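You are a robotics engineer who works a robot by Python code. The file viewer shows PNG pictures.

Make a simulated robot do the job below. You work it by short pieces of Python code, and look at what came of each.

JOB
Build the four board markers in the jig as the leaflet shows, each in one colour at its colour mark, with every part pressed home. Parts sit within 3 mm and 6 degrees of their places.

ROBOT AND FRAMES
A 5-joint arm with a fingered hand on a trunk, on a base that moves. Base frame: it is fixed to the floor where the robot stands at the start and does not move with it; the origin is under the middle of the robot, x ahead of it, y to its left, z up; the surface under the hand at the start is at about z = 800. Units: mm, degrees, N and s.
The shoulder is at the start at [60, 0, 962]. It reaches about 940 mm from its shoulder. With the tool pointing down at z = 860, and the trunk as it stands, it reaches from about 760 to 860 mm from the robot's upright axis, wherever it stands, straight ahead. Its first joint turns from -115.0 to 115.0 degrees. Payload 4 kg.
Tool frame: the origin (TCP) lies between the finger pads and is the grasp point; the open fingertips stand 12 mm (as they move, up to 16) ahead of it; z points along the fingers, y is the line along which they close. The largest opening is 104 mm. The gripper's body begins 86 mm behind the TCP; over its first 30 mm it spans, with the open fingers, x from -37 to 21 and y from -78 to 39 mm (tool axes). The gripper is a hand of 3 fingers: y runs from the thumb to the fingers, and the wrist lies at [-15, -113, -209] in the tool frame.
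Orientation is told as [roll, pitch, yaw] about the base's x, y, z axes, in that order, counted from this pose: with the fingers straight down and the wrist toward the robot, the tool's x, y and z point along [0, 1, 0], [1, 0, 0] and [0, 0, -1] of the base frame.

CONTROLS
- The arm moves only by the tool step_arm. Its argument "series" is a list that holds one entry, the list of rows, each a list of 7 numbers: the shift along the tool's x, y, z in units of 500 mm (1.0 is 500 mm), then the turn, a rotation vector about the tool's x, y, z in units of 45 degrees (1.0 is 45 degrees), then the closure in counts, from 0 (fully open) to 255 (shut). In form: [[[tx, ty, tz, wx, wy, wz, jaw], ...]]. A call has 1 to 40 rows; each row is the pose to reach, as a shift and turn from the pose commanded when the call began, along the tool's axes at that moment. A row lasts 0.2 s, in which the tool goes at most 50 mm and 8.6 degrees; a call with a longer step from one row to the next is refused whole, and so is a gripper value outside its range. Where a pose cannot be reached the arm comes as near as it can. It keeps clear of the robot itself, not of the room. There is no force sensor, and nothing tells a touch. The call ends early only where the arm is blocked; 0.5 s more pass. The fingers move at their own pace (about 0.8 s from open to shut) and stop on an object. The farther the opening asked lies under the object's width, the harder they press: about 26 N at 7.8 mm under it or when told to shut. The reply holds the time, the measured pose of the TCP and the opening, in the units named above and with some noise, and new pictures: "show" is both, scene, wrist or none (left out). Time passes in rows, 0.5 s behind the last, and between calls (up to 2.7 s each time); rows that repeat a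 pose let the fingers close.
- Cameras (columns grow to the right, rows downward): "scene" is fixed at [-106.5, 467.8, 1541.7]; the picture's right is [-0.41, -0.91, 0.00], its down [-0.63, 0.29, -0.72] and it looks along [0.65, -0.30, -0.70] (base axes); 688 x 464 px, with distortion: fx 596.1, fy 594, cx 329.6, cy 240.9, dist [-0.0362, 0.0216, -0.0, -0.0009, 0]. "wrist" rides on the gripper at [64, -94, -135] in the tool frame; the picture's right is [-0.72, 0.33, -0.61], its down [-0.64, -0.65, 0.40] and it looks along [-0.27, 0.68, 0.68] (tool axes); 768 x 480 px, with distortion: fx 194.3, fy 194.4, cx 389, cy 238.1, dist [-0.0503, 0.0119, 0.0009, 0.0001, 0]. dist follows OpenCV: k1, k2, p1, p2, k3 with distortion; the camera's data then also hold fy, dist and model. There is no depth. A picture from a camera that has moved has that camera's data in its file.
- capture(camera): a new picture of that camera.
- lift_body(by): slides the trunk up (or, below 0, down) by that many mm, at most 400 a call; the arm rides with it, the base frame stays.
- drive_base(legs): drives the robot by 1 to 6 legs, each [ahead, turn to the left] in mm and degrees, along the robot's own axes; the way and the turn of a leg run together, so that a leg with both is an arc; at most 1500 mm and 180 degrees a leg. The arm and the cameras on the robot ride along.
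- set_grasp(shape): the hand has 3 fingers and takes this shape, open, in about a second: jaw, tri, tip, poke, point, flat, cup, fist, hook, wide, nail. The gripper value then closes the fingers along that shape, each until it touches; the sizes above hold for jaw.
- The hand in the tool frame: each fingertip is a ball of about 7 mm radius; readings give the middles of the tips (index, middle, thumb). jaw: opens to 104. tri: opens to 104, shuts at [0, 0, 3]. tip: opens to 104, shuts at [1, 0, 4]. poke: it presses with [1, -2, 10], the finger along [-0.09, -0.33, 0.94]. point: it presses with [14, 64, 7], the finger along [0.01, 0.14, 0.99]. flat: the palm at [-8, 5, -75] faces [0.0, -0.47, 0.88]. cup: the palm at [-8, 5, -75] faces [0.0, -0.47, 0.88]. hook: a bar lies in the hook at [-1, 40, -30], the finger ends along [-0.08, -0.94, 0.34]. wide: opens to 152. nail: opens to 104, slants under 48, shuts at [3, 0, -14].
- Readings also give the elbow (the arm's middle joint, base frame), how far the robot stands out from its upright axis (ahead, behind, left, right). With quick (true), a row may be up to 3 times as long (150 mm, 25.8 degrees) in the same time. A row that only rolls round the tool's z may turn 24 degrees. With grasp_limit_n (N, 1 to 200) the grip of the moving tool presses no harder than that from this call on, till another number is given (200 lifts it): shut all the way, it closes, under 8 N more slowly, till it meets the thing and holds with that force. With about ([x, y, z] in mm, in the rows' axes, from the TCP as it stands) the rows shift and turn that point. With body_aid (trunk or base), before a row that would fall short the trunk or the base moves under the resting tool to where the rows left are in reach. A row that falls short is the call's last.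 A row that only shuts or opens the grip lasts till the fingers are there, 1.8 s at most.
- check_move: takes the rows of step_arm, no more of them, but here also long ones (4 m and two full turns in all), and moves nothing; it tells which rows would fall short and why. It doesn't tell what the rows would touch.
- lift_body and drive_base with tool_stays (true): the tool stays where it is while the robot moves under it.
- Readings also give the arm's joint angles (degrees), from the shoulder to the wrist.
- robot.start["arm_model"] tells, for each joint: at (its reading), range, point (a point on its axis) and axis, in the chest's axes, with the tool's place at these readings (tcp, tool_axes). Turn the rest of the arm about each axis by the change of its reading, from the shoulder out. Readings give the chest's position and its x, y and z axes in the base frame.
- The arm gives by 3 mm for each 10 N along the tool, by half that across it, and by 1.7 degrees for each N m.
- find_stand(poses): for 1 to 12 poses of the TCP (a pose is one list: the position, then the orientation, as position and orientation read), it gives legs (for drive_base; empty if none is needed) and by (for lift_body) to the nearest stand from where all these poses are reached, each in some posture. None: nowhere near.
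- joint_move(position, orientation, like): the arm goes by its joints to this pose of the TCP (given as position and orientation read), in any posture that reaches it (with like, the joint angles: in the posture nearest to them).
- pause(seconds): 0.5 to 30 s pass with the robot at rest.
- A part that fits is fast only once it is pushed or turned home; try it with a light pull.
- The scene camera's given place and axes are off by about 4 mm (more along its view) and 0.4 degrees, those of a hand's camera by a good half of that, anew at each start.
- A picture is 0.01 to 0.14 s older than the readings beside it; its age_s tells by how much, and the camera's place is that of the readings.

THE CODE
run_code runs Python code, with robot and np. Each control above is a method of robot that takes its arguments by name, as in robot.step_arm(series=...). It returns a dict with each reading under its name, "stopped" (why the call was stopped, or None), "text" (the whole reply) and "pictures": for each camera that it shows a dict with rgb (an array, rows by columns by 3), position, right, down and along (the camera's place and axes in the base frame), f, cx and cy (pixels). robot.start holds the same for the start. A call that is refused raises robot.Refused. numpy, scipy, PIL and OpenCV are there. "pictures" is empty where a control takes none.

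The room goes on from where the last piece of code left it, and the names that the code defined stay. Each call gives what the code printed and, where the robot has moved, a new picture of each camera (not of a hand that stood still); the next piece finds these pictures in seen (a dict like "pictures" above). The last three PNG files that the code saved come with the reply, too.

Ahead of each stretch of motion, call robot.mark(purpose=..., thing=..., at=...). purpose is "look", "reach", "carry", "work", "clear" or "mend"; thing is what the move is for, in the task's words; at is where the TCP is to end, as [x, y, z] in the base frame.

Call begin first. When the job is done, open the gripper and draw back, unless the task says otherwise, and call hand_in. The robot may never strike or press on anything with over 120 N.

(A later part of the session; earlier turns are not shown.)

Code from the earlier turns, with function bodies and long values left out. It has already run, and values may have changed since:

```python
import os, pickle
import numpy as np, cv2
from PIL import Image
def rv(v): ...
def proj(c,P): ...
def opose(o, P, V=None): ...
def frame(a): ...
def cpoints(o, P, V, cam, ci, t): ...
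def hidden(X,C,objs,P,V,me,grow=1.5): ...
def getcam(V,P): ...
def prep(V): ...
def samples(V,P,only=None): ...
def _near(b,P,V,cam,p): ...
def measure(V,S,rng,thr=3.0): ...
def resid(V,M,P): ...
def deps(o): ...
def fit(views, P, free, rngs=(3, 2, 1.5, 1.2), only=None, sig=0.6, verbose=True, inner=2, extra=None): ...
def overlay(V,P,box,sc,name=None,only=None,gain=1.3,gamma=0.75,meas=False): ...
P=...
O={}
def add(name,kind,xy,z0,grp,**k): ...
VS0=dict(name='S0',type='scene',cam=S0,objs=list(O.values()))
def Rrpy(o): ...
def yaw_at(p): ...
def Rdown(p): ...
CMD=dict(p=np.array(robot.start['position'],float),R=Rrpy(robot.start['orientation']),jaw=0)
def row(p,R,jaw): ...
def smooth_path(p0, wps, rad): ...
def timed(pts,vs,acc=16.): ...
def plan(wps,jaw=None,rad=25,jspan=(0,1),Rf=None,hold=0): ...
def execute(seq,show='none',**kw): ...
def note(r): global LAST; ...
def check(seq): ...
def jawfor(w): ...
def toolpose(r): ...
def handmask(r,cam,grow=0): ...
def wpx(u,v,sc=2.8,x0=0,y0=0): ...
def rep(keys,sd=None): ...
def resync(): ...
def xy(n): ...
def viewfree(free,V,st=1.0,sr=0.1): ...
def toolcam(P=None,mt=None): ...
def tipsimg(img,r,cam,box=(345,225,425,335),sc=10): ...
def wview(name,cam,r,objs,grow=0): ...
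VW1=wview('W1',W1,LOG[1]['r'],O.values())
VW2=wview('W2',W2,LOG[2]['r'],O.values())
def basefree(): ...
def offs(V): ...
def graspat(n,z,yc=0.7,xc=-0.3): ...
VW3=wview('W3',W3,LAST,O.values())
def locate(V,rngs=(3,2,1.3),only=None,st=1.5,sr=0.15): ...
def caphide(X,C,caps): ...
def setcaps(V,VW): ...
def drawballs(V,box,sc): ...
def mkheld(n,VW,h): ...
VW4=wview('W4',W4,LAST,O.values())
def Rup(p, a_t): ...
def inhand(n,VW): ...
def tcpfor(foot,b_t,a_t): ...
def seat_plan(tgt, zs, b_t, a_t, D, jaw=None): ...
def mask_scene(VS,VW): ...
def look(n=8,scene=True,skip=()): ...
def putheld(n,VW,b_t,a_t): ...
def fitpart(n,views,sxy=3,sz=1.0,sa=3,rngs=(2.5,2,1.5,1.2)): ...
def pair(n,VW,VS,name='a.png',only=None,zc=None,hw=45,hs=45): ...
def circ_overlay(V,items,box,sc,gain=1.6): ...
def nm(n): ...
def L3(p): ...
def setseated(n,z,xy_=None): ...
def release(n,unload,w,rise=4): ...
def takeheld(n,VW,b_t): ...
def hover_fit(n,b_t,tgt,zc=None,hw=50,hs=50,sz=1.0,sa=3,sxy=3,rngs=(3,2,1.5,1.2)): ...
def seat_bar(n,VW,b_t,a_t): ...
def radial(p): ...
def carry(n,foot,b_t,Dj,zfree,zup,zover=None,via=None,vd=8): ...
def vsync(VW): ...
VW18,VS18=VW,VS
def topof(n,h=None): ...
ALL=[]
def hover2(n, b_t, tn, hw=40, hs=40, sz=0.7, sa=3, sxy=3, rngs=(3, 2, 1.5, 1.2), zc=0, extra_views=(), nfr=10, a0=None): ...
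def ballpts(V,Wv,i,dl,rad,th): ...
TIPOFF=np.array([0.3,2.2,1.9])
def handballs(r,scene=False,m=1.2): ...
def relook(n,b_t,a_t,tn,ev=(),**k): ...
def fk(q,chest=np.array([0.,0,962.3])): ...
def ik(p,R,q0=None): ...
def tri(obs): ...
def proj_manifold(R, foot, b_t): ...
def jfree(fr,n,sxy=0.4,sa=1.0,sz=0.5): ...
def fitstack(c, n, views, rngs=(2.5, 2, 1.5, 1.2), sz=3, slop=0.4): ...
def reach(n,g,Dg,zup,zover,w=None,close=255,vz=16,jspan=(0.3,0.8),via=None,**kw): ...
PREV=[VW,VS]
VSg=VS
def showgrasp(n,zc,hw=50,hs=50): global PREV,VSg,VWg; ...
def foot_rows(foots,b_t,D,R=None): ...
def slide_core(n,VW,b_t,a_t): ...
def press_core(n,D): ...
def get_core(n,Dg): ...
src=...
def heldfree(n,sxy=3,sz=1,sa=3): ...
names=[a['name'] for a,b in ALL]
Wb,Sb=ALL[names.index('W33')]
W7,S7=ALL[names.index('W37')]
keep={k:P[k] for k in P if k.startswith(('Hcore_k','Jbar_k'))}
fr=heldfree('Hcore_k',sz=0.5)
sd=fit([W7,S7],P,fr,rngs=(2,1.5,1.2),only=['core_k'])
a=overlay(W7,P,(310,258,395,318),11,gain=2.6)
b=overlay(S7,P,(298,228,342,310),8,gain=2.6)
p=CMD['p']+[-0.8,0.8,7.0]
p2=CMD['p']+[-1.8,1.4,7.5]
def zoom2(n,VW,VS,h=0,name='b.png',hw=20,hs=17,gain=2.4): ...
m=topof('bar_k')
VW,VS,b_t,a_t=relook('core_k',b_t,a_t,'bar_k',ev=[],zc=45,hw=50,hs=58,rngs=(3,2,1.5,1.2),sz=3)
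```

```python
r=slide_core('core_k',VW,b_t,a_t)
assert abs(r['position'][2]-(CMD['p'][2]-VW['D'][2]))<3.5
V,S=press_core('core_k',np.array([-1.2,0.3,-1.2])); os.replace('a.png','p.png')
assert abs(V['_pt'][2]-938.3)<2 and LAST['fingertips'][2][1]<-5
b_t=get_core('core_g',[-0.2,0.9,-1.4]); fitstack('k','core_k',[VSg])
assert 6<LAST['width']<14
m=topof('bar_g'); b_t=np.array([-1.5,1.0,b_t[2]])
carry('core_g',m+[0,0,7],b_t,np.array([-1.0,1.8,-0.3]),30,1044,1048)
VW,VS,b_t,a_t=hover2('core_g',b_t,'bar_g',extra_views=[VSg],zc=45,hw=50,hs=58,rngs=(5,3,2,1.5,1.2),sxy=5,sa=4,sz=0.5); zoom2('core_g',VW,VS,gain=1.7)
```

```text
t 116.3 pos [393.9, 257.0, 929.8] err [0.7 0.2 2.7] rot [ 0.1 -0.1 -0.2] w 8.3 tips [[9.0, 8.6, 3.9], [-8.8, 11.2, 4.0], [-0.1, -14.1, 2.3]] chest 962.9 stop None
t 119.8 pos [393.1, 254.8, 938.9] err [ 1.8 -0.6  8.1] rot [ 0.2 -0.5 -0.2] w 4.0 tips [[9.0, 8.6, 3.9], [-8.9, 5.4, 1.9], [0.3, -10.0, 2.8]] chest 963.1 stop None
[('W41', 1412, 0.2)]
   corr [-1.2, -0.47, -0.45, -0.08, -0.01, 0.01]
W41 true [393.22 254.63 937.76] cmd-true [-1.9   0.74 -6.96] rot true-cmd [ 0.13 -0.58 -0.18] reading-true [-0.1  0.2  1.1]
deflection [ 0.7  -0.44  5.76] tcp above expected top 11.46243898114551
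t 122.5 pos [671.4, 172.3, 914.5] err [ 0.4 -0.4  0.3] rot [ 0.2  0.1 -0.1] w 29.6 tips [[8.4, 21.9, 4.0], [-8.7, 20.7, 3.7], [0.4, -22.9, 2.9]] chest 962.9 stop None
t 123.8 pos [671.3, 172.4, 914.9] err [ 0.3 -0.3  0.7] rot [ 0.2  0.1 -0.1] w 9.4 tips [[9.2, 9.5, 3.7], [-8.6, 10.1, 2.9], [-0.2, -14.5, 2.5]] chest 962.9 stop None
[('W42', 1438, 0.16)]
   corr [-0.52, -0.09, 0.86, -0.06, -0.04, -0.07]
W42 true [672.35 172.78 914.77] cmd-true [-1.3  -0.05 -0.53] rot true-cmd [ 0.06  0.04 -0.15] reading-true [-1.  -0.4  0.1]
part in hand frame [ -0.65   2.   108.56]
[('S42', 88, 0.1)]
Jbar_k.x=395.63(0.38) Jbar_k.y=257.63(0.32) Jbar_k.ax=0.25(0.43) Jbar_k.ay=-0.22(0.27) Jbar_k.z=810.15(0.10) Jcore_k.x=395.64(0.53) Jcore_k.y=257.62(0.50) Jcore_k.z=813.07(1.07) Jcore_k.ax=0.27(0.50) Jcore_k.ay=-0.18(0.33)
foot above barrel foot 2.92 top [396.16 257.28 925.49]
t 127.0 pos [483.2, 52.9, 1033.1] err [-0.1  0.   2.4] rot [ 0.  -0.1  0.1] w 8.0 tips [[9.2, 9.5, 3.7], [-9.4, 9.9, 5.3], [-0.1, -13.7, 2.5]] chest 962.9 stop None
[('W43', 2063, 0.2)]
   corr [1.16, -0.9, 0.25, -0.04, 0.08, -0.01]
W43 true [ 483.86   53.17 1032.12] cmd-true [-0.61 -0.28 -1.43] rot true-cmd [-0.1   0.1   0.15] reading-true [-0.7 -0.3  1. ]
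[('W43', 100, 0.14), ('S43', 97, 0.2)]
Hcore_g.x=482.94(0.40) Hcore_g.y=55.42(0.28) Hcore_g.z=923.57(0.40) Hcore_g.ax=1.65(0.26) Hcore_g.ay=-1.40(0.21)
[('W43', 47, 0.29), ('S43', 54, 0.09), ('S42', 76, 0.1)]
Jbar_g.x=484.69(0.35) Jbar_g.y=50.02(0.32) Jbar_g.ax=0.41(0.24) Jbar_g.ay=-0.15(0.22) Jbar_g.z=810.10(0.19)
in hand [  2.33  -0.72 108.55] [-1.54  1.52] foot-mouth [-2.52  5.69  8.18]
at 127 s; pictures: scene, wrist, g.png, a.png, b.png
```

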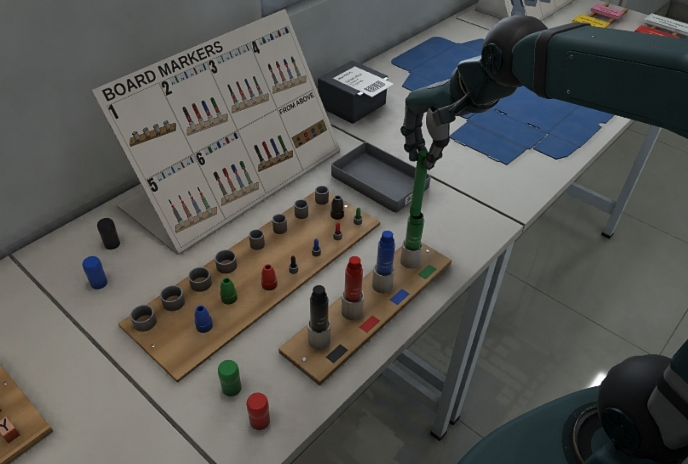

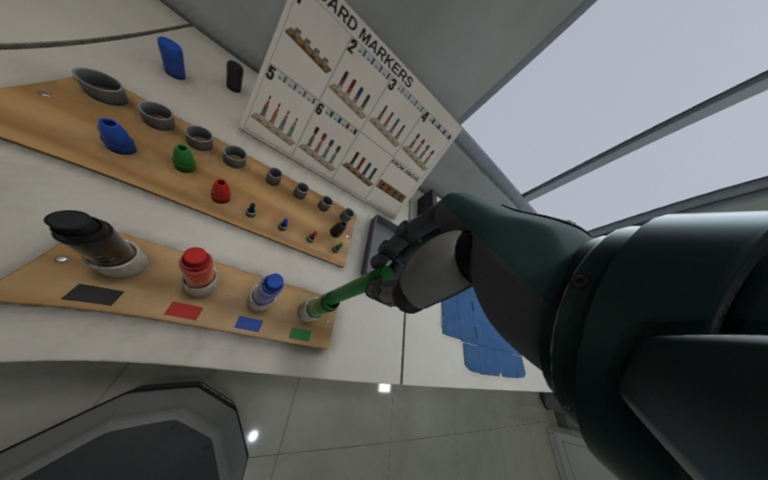

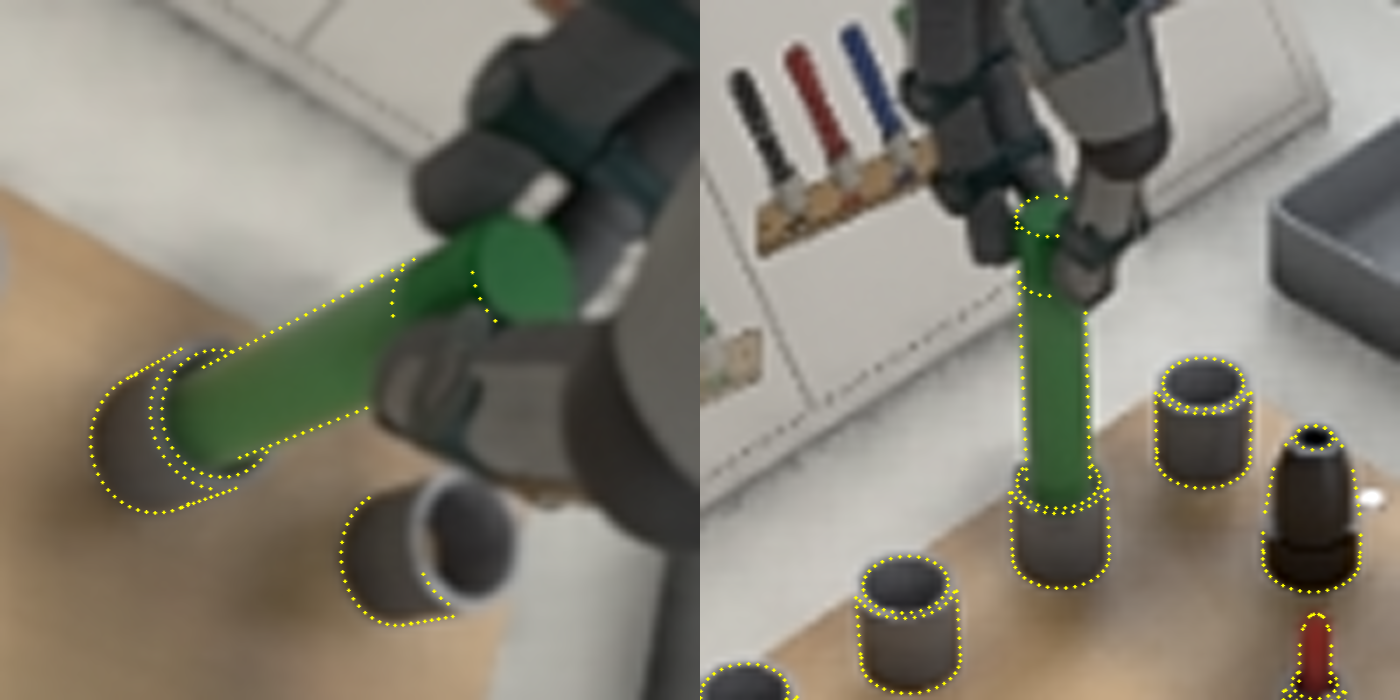

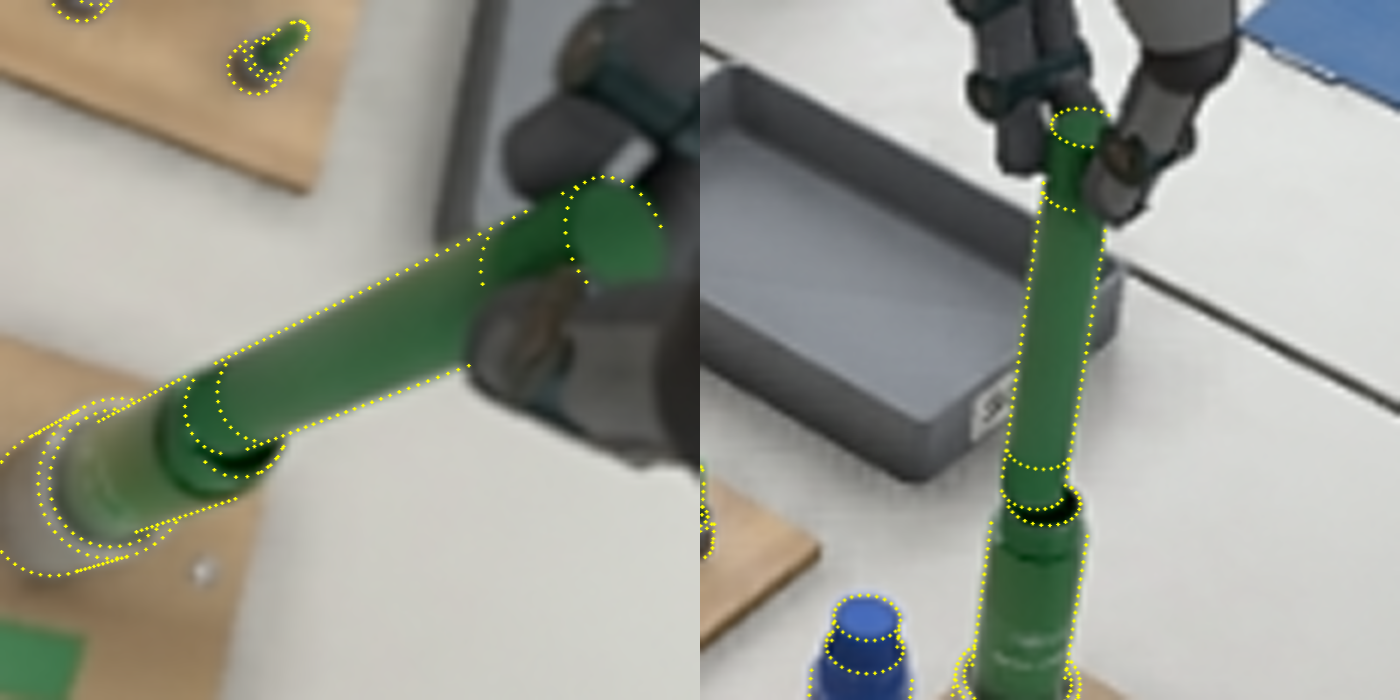

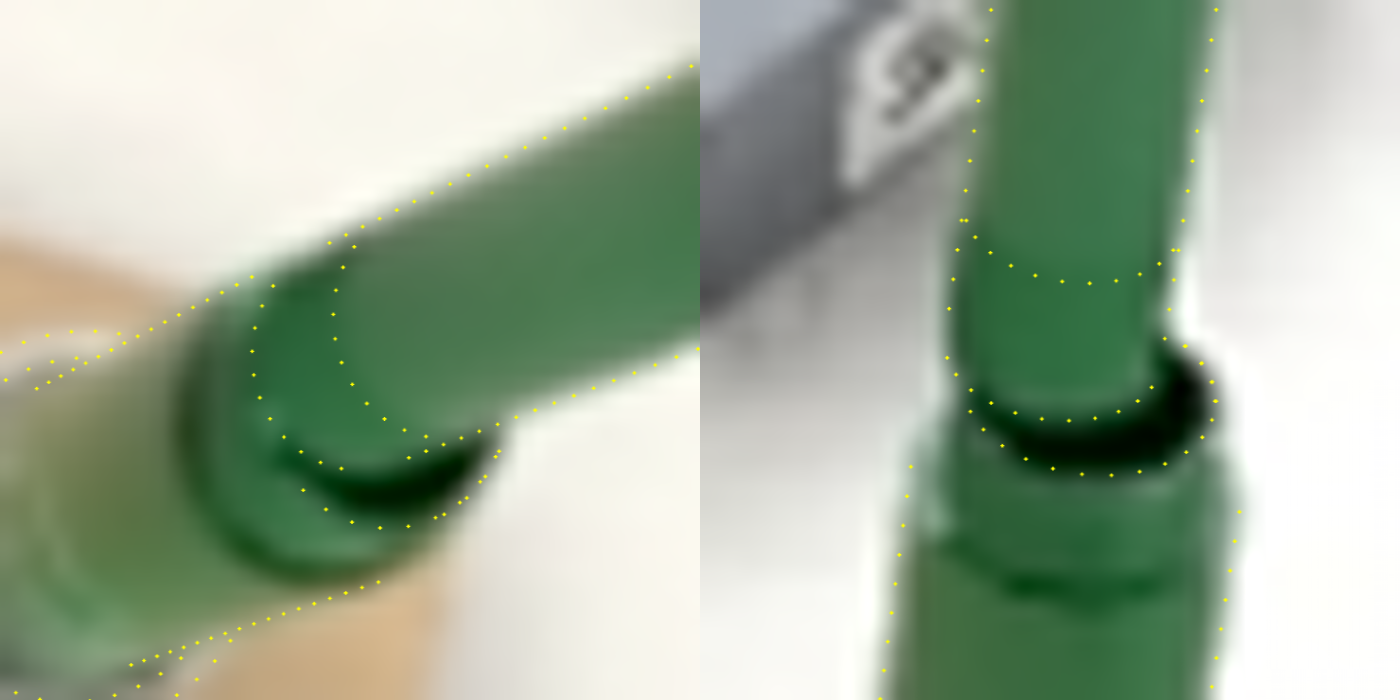

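```python
m=topof('bar_g')+[-0.2,0,0]; robot.mark(purpose='work',thing=nm('core_g'),at=L3(m+[0,0,13]))
execute(foot_rows([m+[-0.6,1.4,5.5],m+[0,0,3],m+[0,0,-0.5],m+[0,0,-6]],b_t,VW['D']))
VW,VS,b_t,a_t=relook('core_g',b_t,a_t,'bar_g',ev=[],zc=45,hw=50,hs=58,rngs=(3,2,1.5,1.2),sz=2)
```

```text
t 128.2 pos [486.0, 48.3, 1017.5] err [0.5 1.1 1. ] rot [-0.   0.1 -0.1] w 8.0 tips [[9.2, 9.5, 3.7], [-9.4, 9.9, 5.3], [-0.1, -13.7, 2.5]] chest 962.9 stop None
[('W44', 2144, 0.21)]
   corr [-0.51, 0.62, -0.32, 0.11, 0.05, 0.07]
W44 true [ 486.34   47.05 1018.34] cmd-true [-0.8   0.14 -1.82] rot true-cmd [-0.01  0.17 -0.  ] reading-true [-0.3  1.2 -0.8]
[('W44', 93, 0.17), ('S44', 87, 0.35)]
Hcore_g.x=485.53(0.66) Hcore_g.y=49.50(0.44) Hcore_g.z=909.78(0.93) Hcore_g.ax=1.68(0.53) Hcore_g.ay=-1.70(0.36)
[('W44', 48, 0.22), ('S44', 44, 0.12)]
Jbar_g.x=484.72(0.37) Jbar_g.y=50.00(0.34) Jbar_g.ax=0.59(0.29) Jbar_g.ay=-0.17(0.24) Jbar_g.z=810.15(0.20)
in hand [  2.5   -0.62 108.55] [-1.82  1.55] foot-mouth [-0.28 -0.19 -5.65]
at 128 s; pictures: scene, wrist, a.png
```

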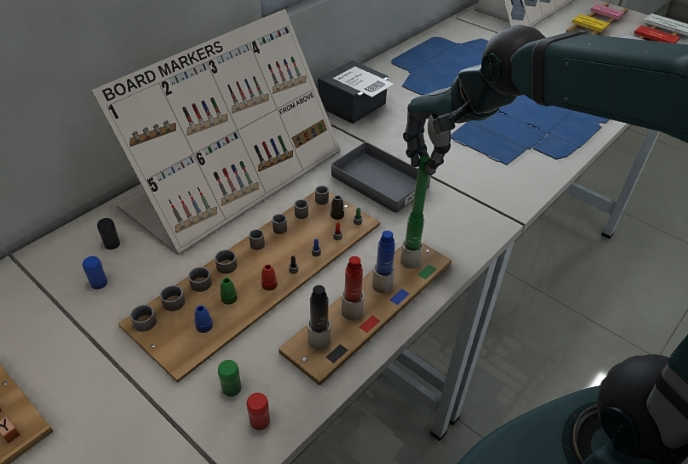

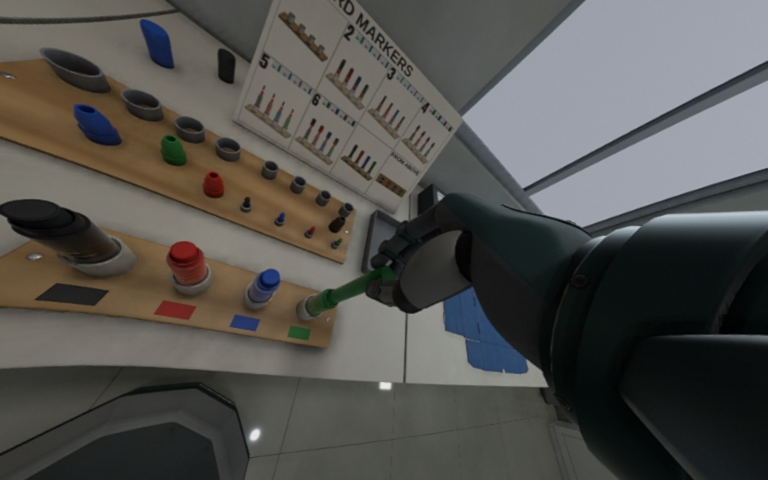

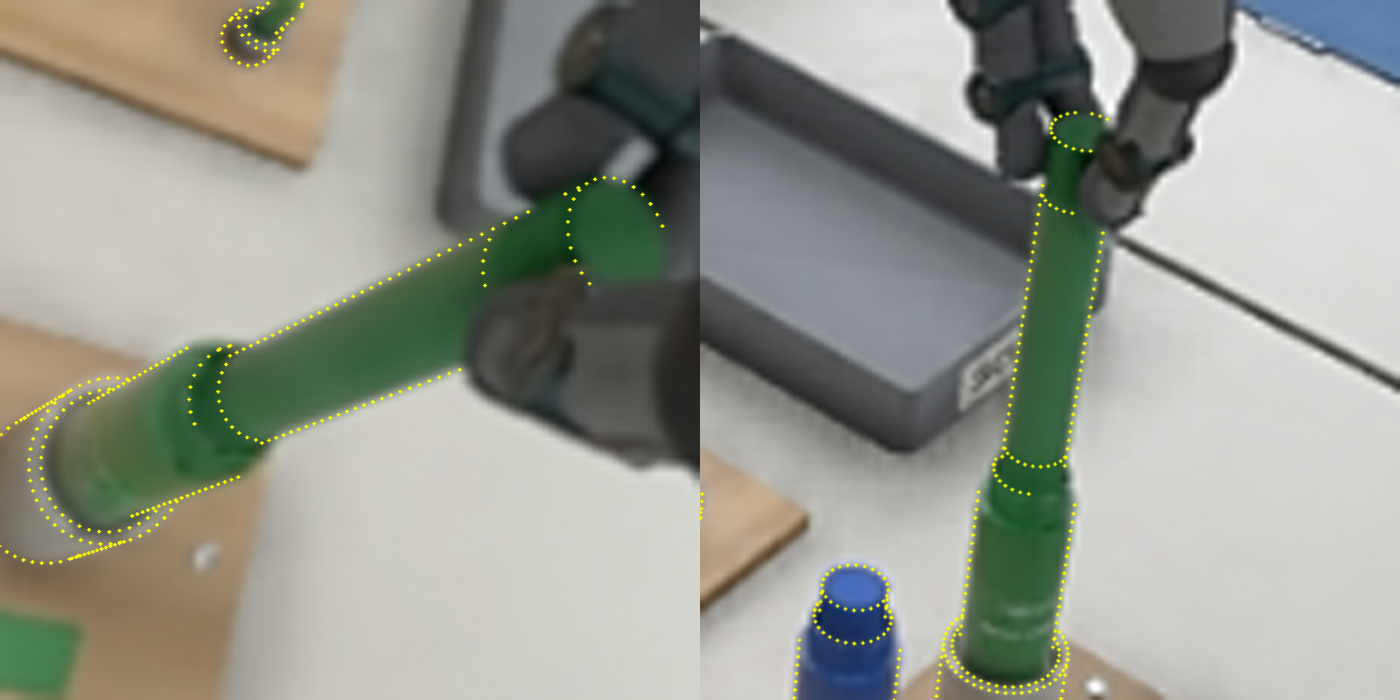

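```python
r=slide_core('core_g',VW,b_t,a_t)
assert abs(r['position'][2]-(CMD['p'][2]-VW['D'][2]))<3.5
V,S=press_core('core_g',np.array([-1.2,0.3,-1.2]))
# unwarped side views: sample the plane through the part's axis that faces the camera
def sideview(V_,p,a,z0,z1,hw=20,sc=12,gain=1.6,grid=True):
    cam=getcam(V_,P); d=cam['position']-p; d-=a*(d@a); d/=np.linalg.norm(d); e=np.cross(a,d)
    uu,zz=np.meshgrid(np.arange(-hw*sc,hw*sc)/sc,z1-np.arange(int((z1-z0)*sc))/sc)
    q=proj(cam,p+uu.reshape(-1,1)*e+zz.reshape(-1,1)*a).reshape(*uu.shape,2).astype(np.float32)
    im=cv2.remap(V_['cam']['rgb'].astype(np.float32),q[...,0],q[...,1],cv2.INTER_CUBIC); im=np.ascontiguousarray((np.clip(im*gain/255,0,1)**0.75*255).astype(np.uint8))
    if grid:
        for z in range(int(np.ceil(z0/5))*5,int(z1),5):
            y=int((z1-z)*sc); cv2.putText(im,str(z),(2,y+4),0,0.4,(255,255,0),1)
            for u in(-15,-10,-5,0,5,10,15): cv2.circle(im,(int((u+hw)*sc),y),1,(255,255,0),-1)
    return im
U=np.array([0,0,1.])
ims=[sideview(V_,np.r_[xy(n),P['zb']],U,-20,56,hw=19,sc=12) for V_,n in[(VW1,'cone_g'),(VW1,'cone_r'),(VS0,'cone_r')]]
Image.fromarray(np.hstack(ims)).save('b.png')
ims=[sideview(VW1,np.r_[xy('hb_b'),P['zb']],U,75,120,hw=19,sc=12),sideview(VS0,np.r_[xy('hb_r'),P['zb']],U,75,120,hw=19,sc=12),sideview(VW3,np.r_[xy('hb_r'),P['zb']],U,75,120,hw=19,sc=12)]
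Image.fromarray(np.hstack(ims)).save('c.png')
```

```text
t 130.1 pos [482.6, 50.7, 929.3] err [0.4 0.1 1. ] rot [ 0.   0.  -0.1] w 8.1 tips [[9.2, 9.5, 3.7], [-9.4, 9.9, 5.3], [-0.1, -13.7, 2.5]] chest 963.0 stop None
t 133.2 pos [482.1, 48.3, 938.3] err [ 2.1 -1.2  7.5] rot [-0.2 -0.3  0. ] w 3.5 tips [[9.0, 7.9, 3.9], [-8.6, 5.9, 1.2], [0.0, -9.2, 2.1]] chest 962.3 stop None
[('W45', 2178, 0.2)]
   corr [-0.87, 0.81, 0.36, 0.04, 0.09, 0.14]
W45 true [482.48  49.28 937.54] cmd-true [-2.5   0.25 -6.74] rot true-cmd [-0.13 -0.27  0.13] reading-true [-0.4 -1.   0.8]
deflection [1.3  0.05 5.54] tcp above expected top 11.236163387512875
at 133 s; pictures: scene, wrist, a.png, b.png, c.png
```

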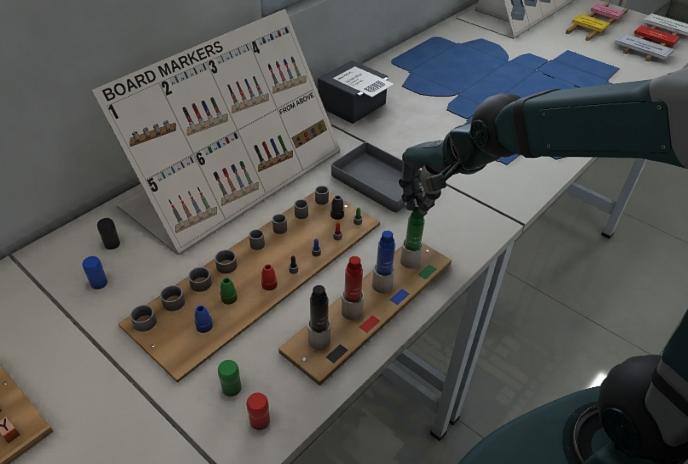

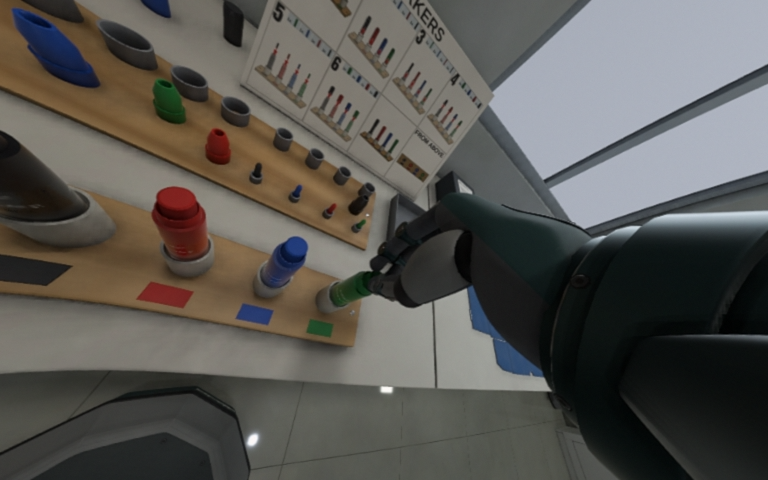

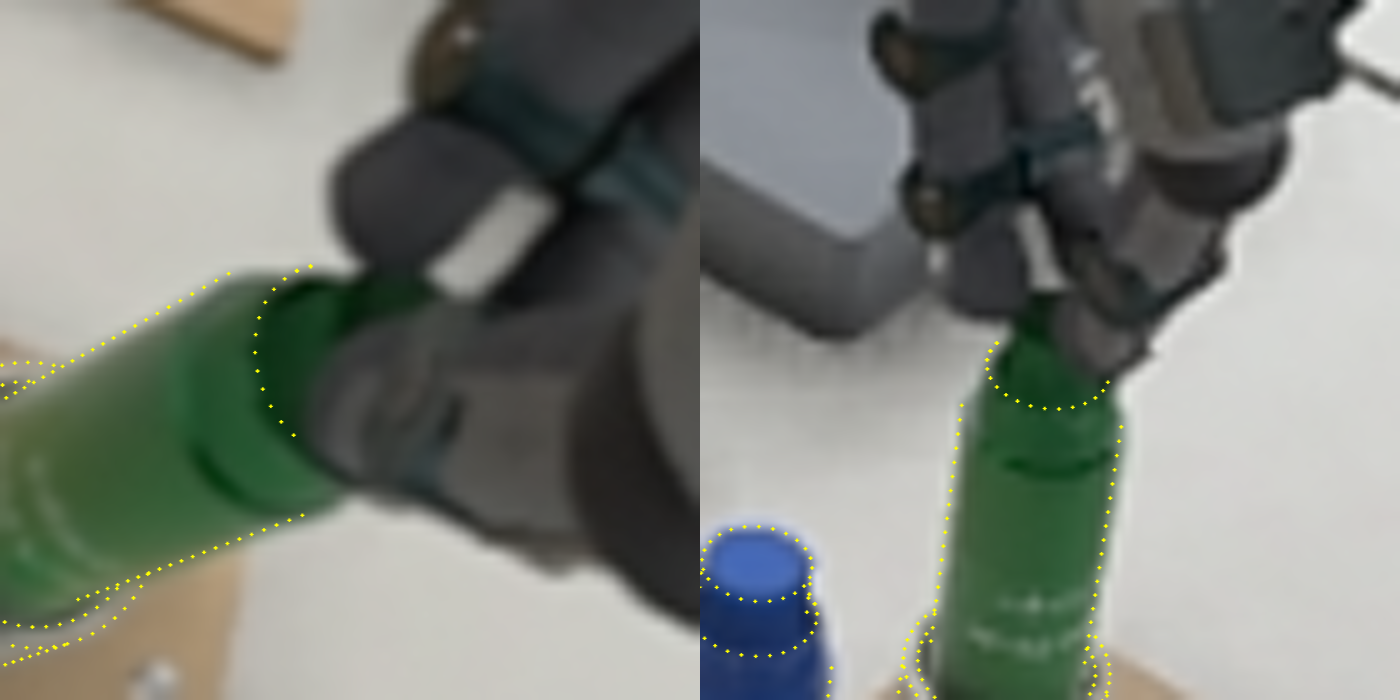

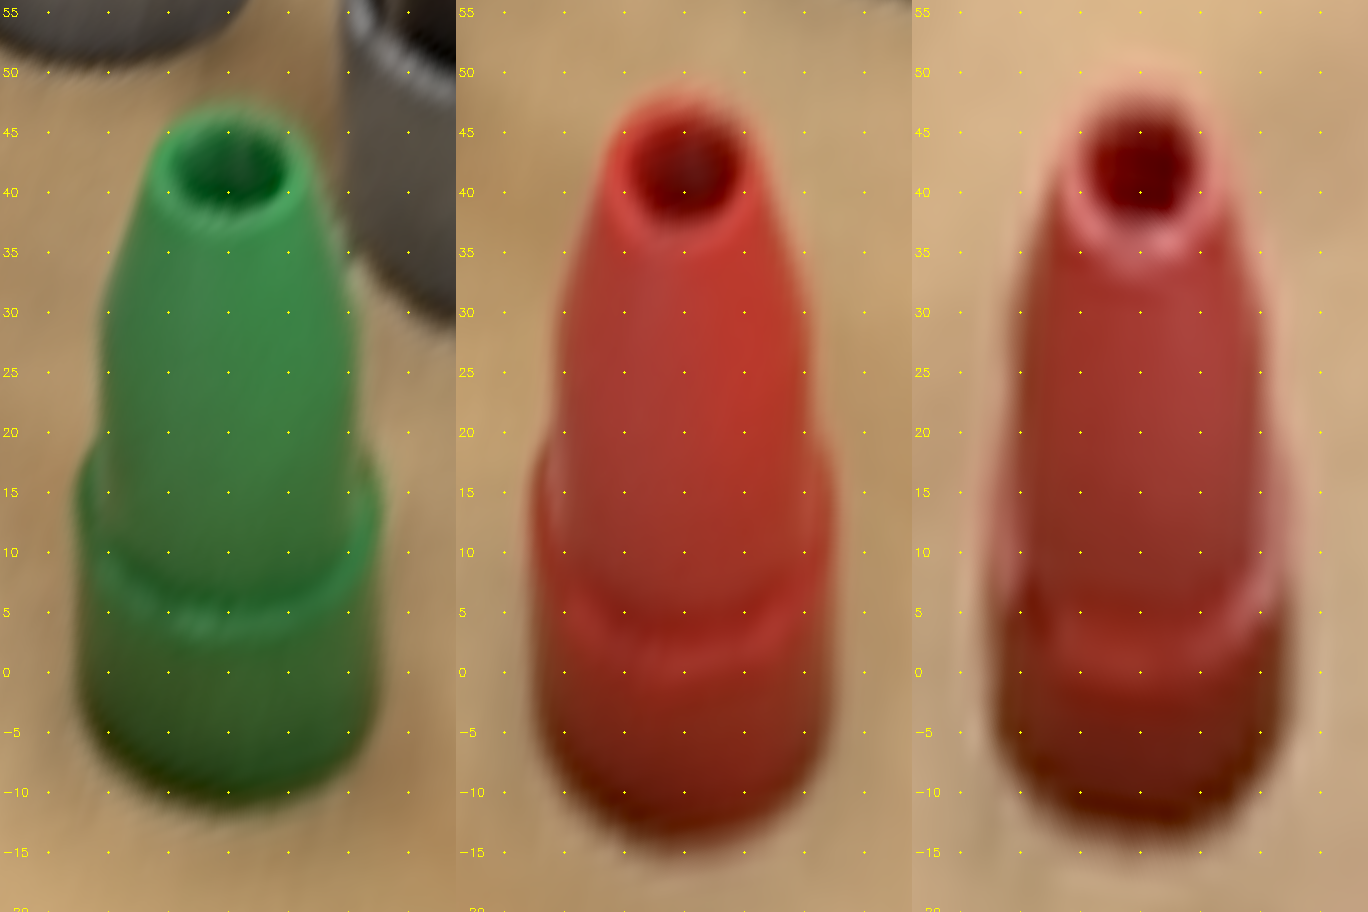

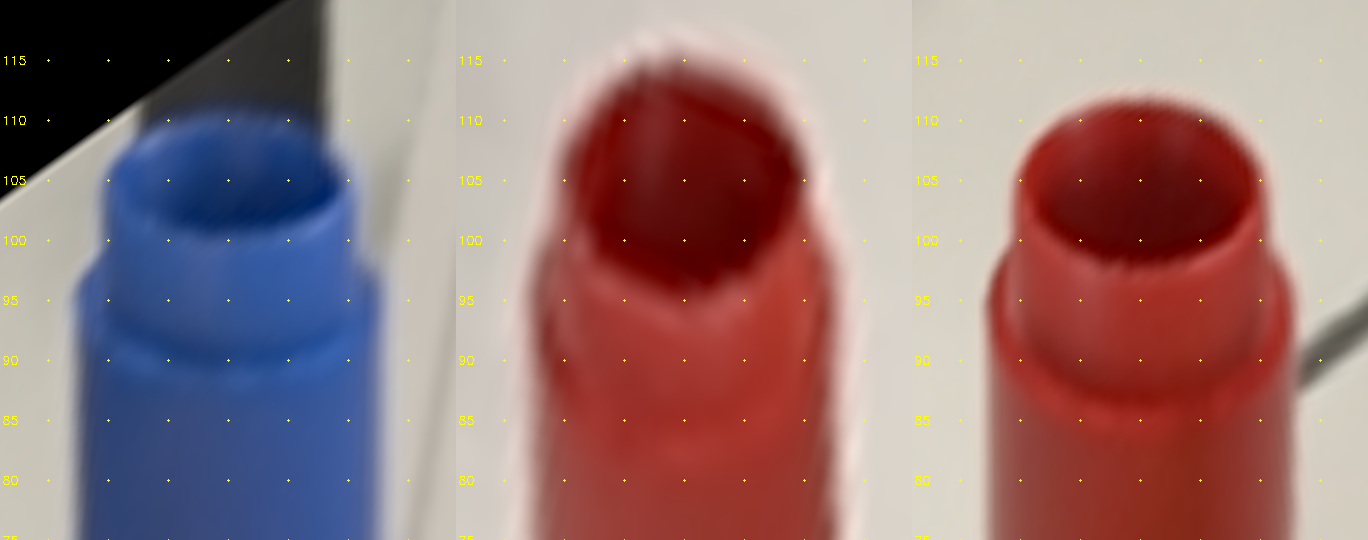

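```python
src=open('vis.py').read()
src=src.replace("""s=[(g('R'),0,g('R'),g('Hs')),(g('Rn'),g('Hs'),g('Rn'),g('H'))]
        return s,s[:1],[(g('R'),0),(g('Rn'),g('H')),(g('Ri'),g('H'))]""","""s=[(g('R'),0,g('R'),g('Hs')),(g('Rn'),g('Hs'),g('Rn'),g('H')-0.6)]
        return s,s,[(g('R'),0),(g('Rt'),g('H')),(g('Ri'),g('H'))]""")
src=src.replace("""s=[(g('R'),0,g('R'),g('H1')),(g('R2'),g('H1'),g('R3'),g('H2')),(g('R3'),g('H2'),g('Rt'),g('H'))]
        return s,s,[(g('R'),0),(g('Rt'),g('H')),(g('Ri'),g('H'))]""","""s=[(g('R'),0,g('R'),g('H1')),(g('R2'),g('H1'),g('R2'),g('H2')),(g('R2'),g('H2'),g('Rt'),g('H'))]
        return s,s,[(g('R'),0),(g('Rt'),g('H')),(g('Ri'),g('H'))]""")
src=src.replace("FRONT={","FRONT={('cone',0),('cap',0),")
open('vis.py','w').write(src); exec(src)
P.update({'bar.Hs':95.3,'bar.Rn':10.7,'bar.Rt':9.9,'cone.H1':13.5,'cone.R2':10.8,'cone.H2':28.5,'cone.Rt':6.4})
fr={k:(None,0.5) for k in('cone.R','cone.R2','cone.H2','cone.H','cone.Ri','bar.Rn')}; fr['cone.Rt']=(6.4,0.1)
for c in 'krbg': fr['cone_%s.x'%c]=(None,2); fr['cone_%s.y'%c]=(None,2)
old=dict(P); sd=fit([VS0,VW1,VW2,VW3,VW4,VW18,VWg],P,fr,rngs=(1.2,1.0),only=['cone_'+c for c in 'krbg']+['bar_r','bar_g']); rep(fr,sd)
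print({c:(round(P['cone_%s.x'%c]-old['cone_%s.x'%c],2),round(P['cone_%s.y'%c]-old['cone_%s.y'%c],2)) for c in 'krbg'})
overlay(VW1,P,(70,40,215,165),9,'a.png')
```

```text
[('S0', 425, 0.12), ('W1', 227, 0.17), ('W2', 482, 0.14), ('W3', 567, 0.16), ('W4', 353, 0.14), ('W18', 62, 0.08), ('W42', 207, 0.24)]
cone.R=12.88(0.03) cone.R2=10.84(0.05) cone.H2=28.57(0.31) cone.H=42.14(0.08) cone.Ri=4.83(0.03) bar.Rn=10.73(0.10) cone.Rt=6.41(0.07) cone_k.x=646.62(0.07) cone_k.y=112.44(0.08) cone_r.x=534.37(0.04) cone_r.y=286.74(0.05) cone_b.x=494.32(0.05) cone_b.y=407.98(0.07) cone_g.x=532.92(0.05) cone_g.y=356.04(0.06)
{'k': (np.float64(0.0), np.float64(0.03)), 'r': (np.float64(-0.04), np.float64(0.0)), 'b': (np.float64(0.01), np.float64(0.05)), 'g': (np.float64(0.09), np.float64(-0.01))}
at 133 s; pictures: a.png
```

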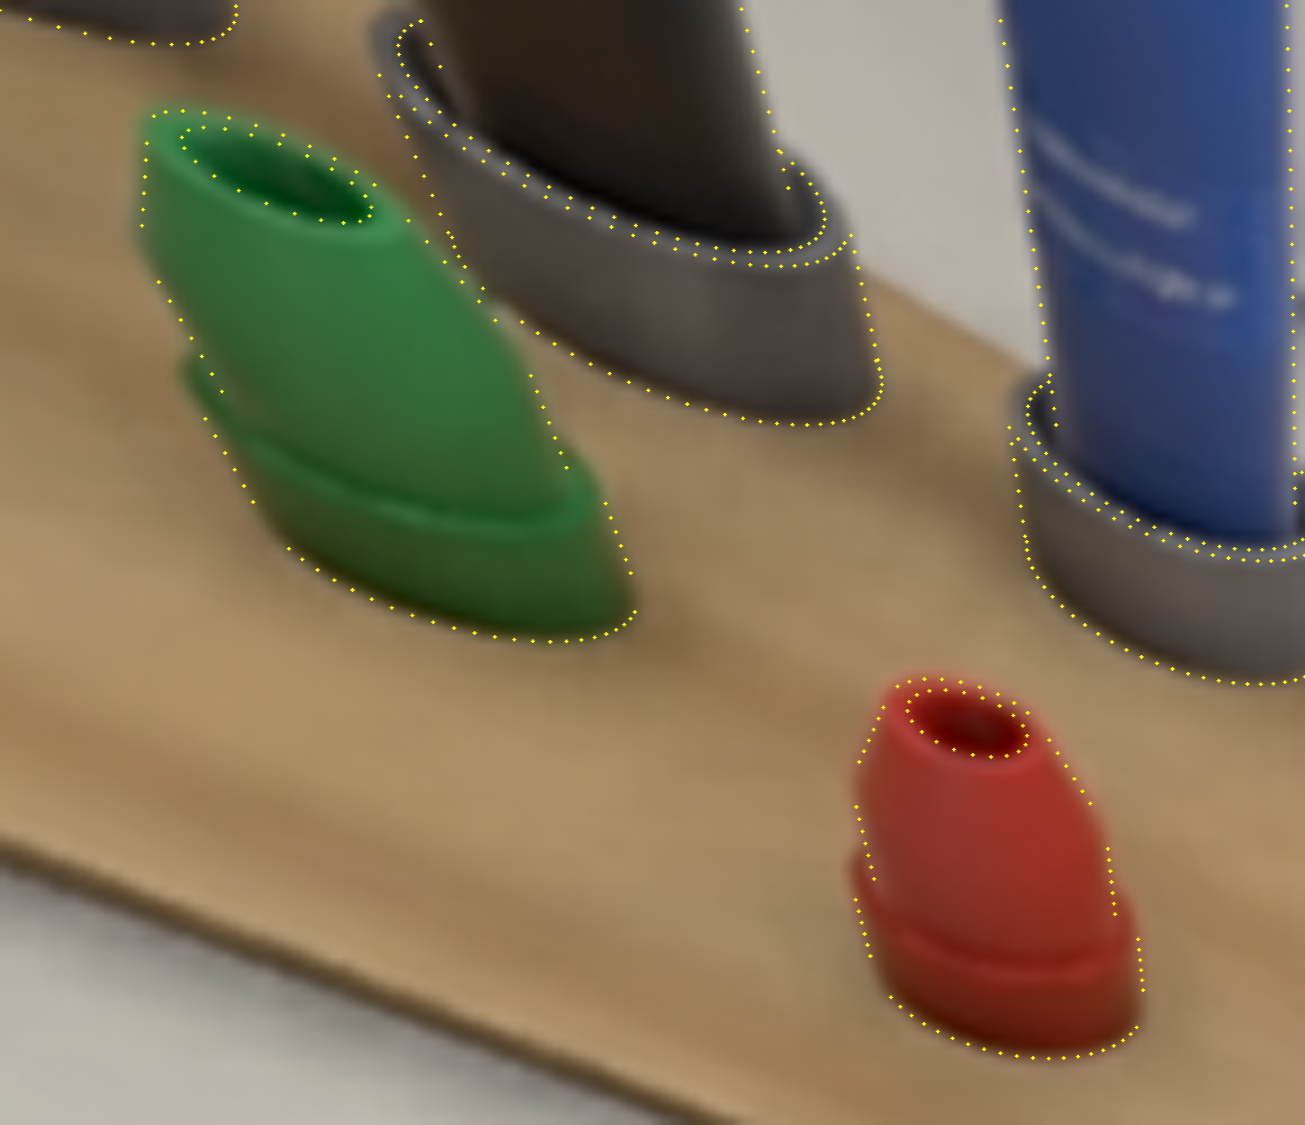

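```python
def pregrasp(n,g,Dg,w,zup,zover,via=None,vz=14,yc=2.5,xc=-0.5,zc=20,hw=40,hs=40,jspan=(0.06,0.4),**kw):
    r=reach(n,g,np.array(Dg,float),zup,zover,w=w,jspan=jspan,vz=vz,close=None,via=via,**kw)
    VW,VS=look(n=8); i=O[n]['id']; fr={i+'.x':(None,0.3),i+'.y':(None,0.3)}
    fit([VW,VS],P,fr,rngs=(2,1.2),only=[n]); b=VW['cR'].T@(opose(O[n],P)[0]-VW['_pt']); print('part in hand frame',b.round(2)); pair(n,VW,VS,zc=zc,hw=hw,hs=hs,name='g.png'); return VW,VS,b
g=graspat('cone_k',P['zb']+26.3,yc=2.5,xc=-0.5)
VW,VS,b=pregrasp('cone_k',g,[-1,0.3,-0.9],35,950,885,via=(545,75,950))
fitstack('g','core_g',[VS])
```

```text
t 135.6 pos [642.2, 112.7, 833.7] err [-0.9 -0.1  2.1] rot [ 0.2 -0.2 -0.3] w 33.9 tips [[9.3, 24.2, 4.6], [-8.5, 24.7, 3.4], [-0.3, -24.7, 2.9]] chest 962.2 stop None
[('W46', 1105, 0.14)]
   corr [0.22, 0.02, -0.95, -0.04, -0.06, -0.01]
W46 true [643.12 113.25 833.78] cmd-true [-0.04 -0.43 -2.16] rot true-cmd [ 0.21 -0.32 -0.26] reading-true [-0.9 -0.5 -0.1]
[('W46', 34, 0.17), ('S46', 25, 0.2)]
part in hand frame [-1.48  3.23 27.56]
[('S46', 90, 0.15)]
Jbar_g.x=484.65(0.37) Jbar_g.y=50.02(0.34) Jbar_g.ax=-0.10(0.37) Jbar_g.ay=-0.07(0.31) Jbar_g.z=810.14(0.10) Jcore_g.x=484.62(0.53) Jcore_g.y=50.02(0.51) Jcore_g.z=814.22(0.82) Jcore_g.ax=-0.07(0.44) Jcore_g.ay=-0.06(0.38)
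foot above barrel foot 4.08 top [484.49  49.9  926.65]
at 136 s; pictures: scene, wrist, g.png
```

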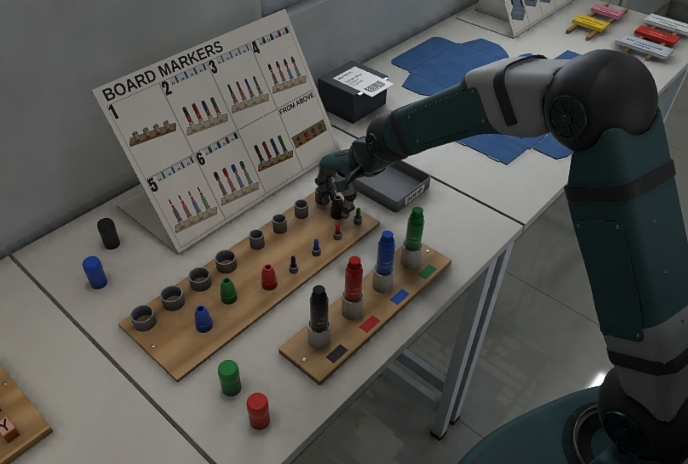

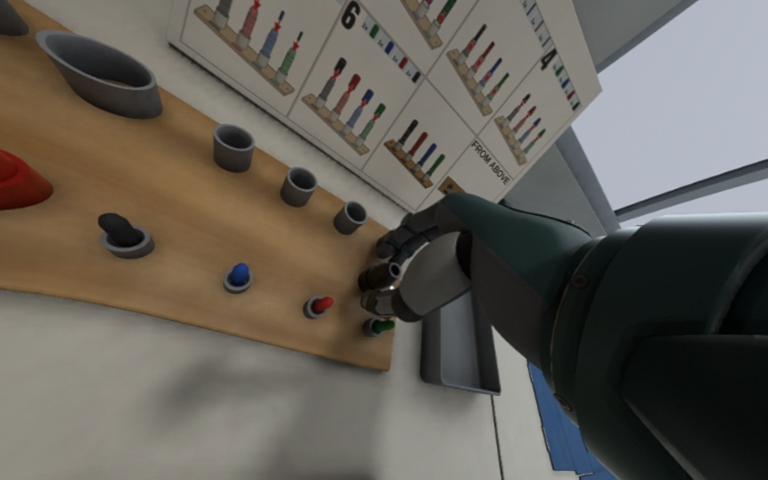

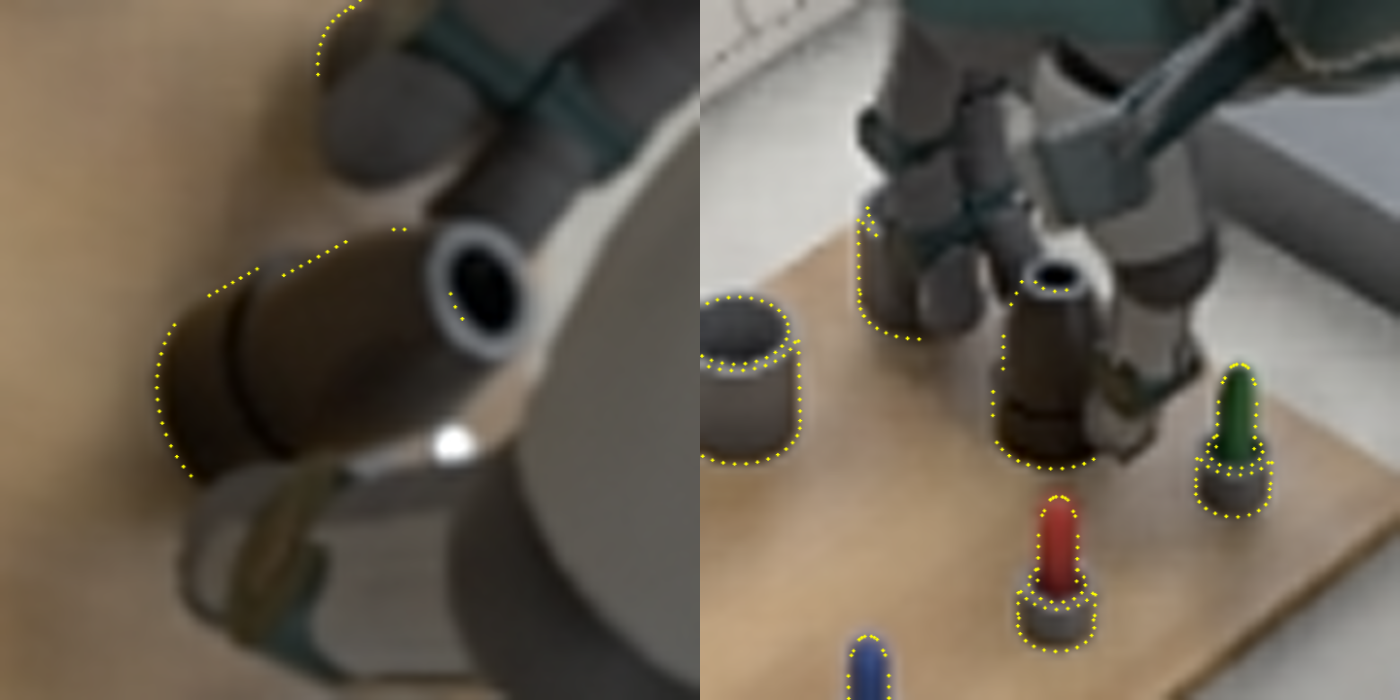

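```python
src=open('vis.py').read()
src=src.replace("""            if V.get('mask') is not None and not o.get('held'):""","""            if V.get('hmask') is not None and (o.get('held') or o.get('grp')==V.get('near')):
                ii=np.clip(np.round(uv).astype(int),0,[W-1,Hh-1]); ok&=~V['hmask'][ii[:,1],ii[:,0]]
            elif V.get('mask') is not None and not o.get('held'):""")
open('vis.py','w').write(src); exec(src)
def setcaps(V,VW):
    getcam(VW,P); tips=VW['r']['fingertips']
    if V['type']=='scene':
        B=handballs(VW['r'],True,m=0.3); V['caps']=np.c_[VW['_pt']+B[:,:3]@VW['_Rt'].T,B[:,3]]
    else:
        V['caps']=None; tc=toolcam(P); t=np.array(tips[2])+TIPOFF; sh=(-t[1]-12)/10
        m=np.zeros((480*4,768*4),np.uint8); F=lambda a:np.round((np.array(a,float)+.5)*4).astype(np.int32)
        cv2.fillPoly(m,[F(np.array([(396,292),(398,277),(404,263),(417,248),(440,236),(470,228),(600,300),(410,332),(392,312)])+[1.5*sh,1.5*sh])],1)
        u=proj(tc,t)[0]; e=proj(tc,t+[2,-14,-22])[0]; e2=np.array([400,297+5*sh])
        for a,b,ra,rb in[(u,e,10.5,13.5),(e,e2,12.5,13)]:
            for f in np.linspace(0,1,8): cv2.circle(m,tuple(F(a*(1-f)+b*f)),int(4*(ra*(1-f)+rb*f)),1,-1)
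        V['hmask']=cv2.resize(m,(768,480),interpolation=cv2.INTER_AREA)>0
def closeon(b,want,N):
    d=CMD['R']@(b-np.array(want)); seq=[]
    p=CMD['p']+(d if np.linalg.norm(d)>0.5 else 0); R=Rdown(p)
    if np.linalg.norm(d)>0.5: seq.append((p,R,CMD['jaw']))
    else: R=CMD['R']
    return execute(seq+[(p,R,255)],grasp_limit_n=N)
closeon(b,[-0.5,2.5,26.3],6)
b_t=showgrasp('cone_k',20,35,35)
assert 12<LAST['width']<24
t=topof('core_k')
carry('cone_k',np.r_[xy('cup_k')+[0.3,0],t[2]+5],b_t,np.array([-1.2,0.4,-1.4]),14,968,970,via=(500,240,968))
def hover3(n,b_t,c,tn,hw=32,hs=30,sz=0.5,sa=3,sxy=3,rngs=(3,2,1.5,1.2),zc=12,ev=(),a0=None,gain=1.7):
    takeheld(n,PREV[0],b_t); O[n]['gone']=True
    VW,VS=look(n=10); O[n].pop('gone'); takeheld(n,VW,b_t); VW['near']='jig'+c
    if a0 is not None: putheld(n,VW,b_t,a0)
    for V in(VW,VS): V['objs'].append(dict(O[n]))
    fitpart(n,[VW,VS],sz=sz,sa=sa,sxy=sxy,rngs=rngs)
    fitstack(c,tn,[VW,VS]+list(ev),rngs=(1.5,1.2),sz=0.3)
    b,a=inhand(n,VW); print('in hand',b.round(2),np.degrees(a[:2]).round(2),'foot-target top',(opose(O[n],P)[0]-topof(tn)).round(2),'barrel top',topof('bar_'+c).round(2))
    zoom2(n,VW,VS,h=zc,name='a.png',hw=hw,hs=hs,gain=gain); ALL.append((VW,VS)); return VW,VS,b,a
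VW,VS,b_t,a_t=hover3('cone_k',b_t,'k','core_k',ev=[VSg],gain=2.2)
```

```text
t 137.2 pos [644.0, 113.2, 831.0] err [0.  1.2 0.7] rot [ 0.2 -0.1 -0.2] w 14.7 tips [[8.9, 13.4, 3.9], [-9.4, 14.6, 3.8], [0.0, -14.6, 2.9]] chest 961.8 stop None
[('W47', 1124, 0.14)]
   corr [-0.36, 0.58, -0.06, -0.01, -0.0, 0.06]
W47 true [644.32 112.91 831.02] cmd-true [-0.37 -0.93 -0.68] rot true-cmd [ 0.18 -0.16 -0.18] reading-true [-0.3  0.3 -0. ]
part in hand frame [-0.94  2.1  24.81]
t 140.4 pos [394.2, 258.6, 955.1] err [1.7 1.  1.2] rot [ 0.1 -0.  -0.2] w 14.6 tips [[8.9, 14.0, 4.1], [-9.4, 14.6, 3.8], [1.0, -16.2, 2.9]] chest 961.7 stop None
[('W48', 1296, 0.18)]
   corr [0.11, 0.52, -0.59, 0.1, -0.02, -0.03]
W48 true [393.89 258.5  955.09] cmd-true [-1.43 -0.93 -1.19] rot true-cmd [ 0.12 -0.03 -0.15] reading-true [0.3 0.1 0. ]
[('W48', 64, 0.27), ('S48', 61, 0.21)]
Hcone_k.x=395.91(0.40) Hcone_k.y=259.32(0.22) Hcone_k.z=930.33(0.36) Hcone_k.ax=3.57(0.66) Hcone_k.ay=0.79(0.42)
[('W48', 55, 0.19), ('S48', 56, 0.08), ('S47', 94, 0.1)]
Jbar_k.x=395.65(0.36) Jbar_k.y=257.72(0.26) Jbar_k.ax=0.13(0.27) Jbar_k.ay=-0.23(0.19) Jbar_k.z=810.15(0.10) Jcore_k.x=395.65(0.52) Jcore_k.y=257.70(0.46) Jcore_k.z=813.09(0.28) Jcore_k.ax=0.17(0.33) Jcore_k.ay=-0.19(0.28)
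foot above barrel foot 2.95 top [395.99 257.33 925.52]
in hand [-0.51  2.12 24.76] [-1.44  3.36] foot-target top [-0.08  1.99  4.81] barrel top [395.88 257.3  915.44]
at 140 s; pictures: scene, wrist, g.png, a.png
```

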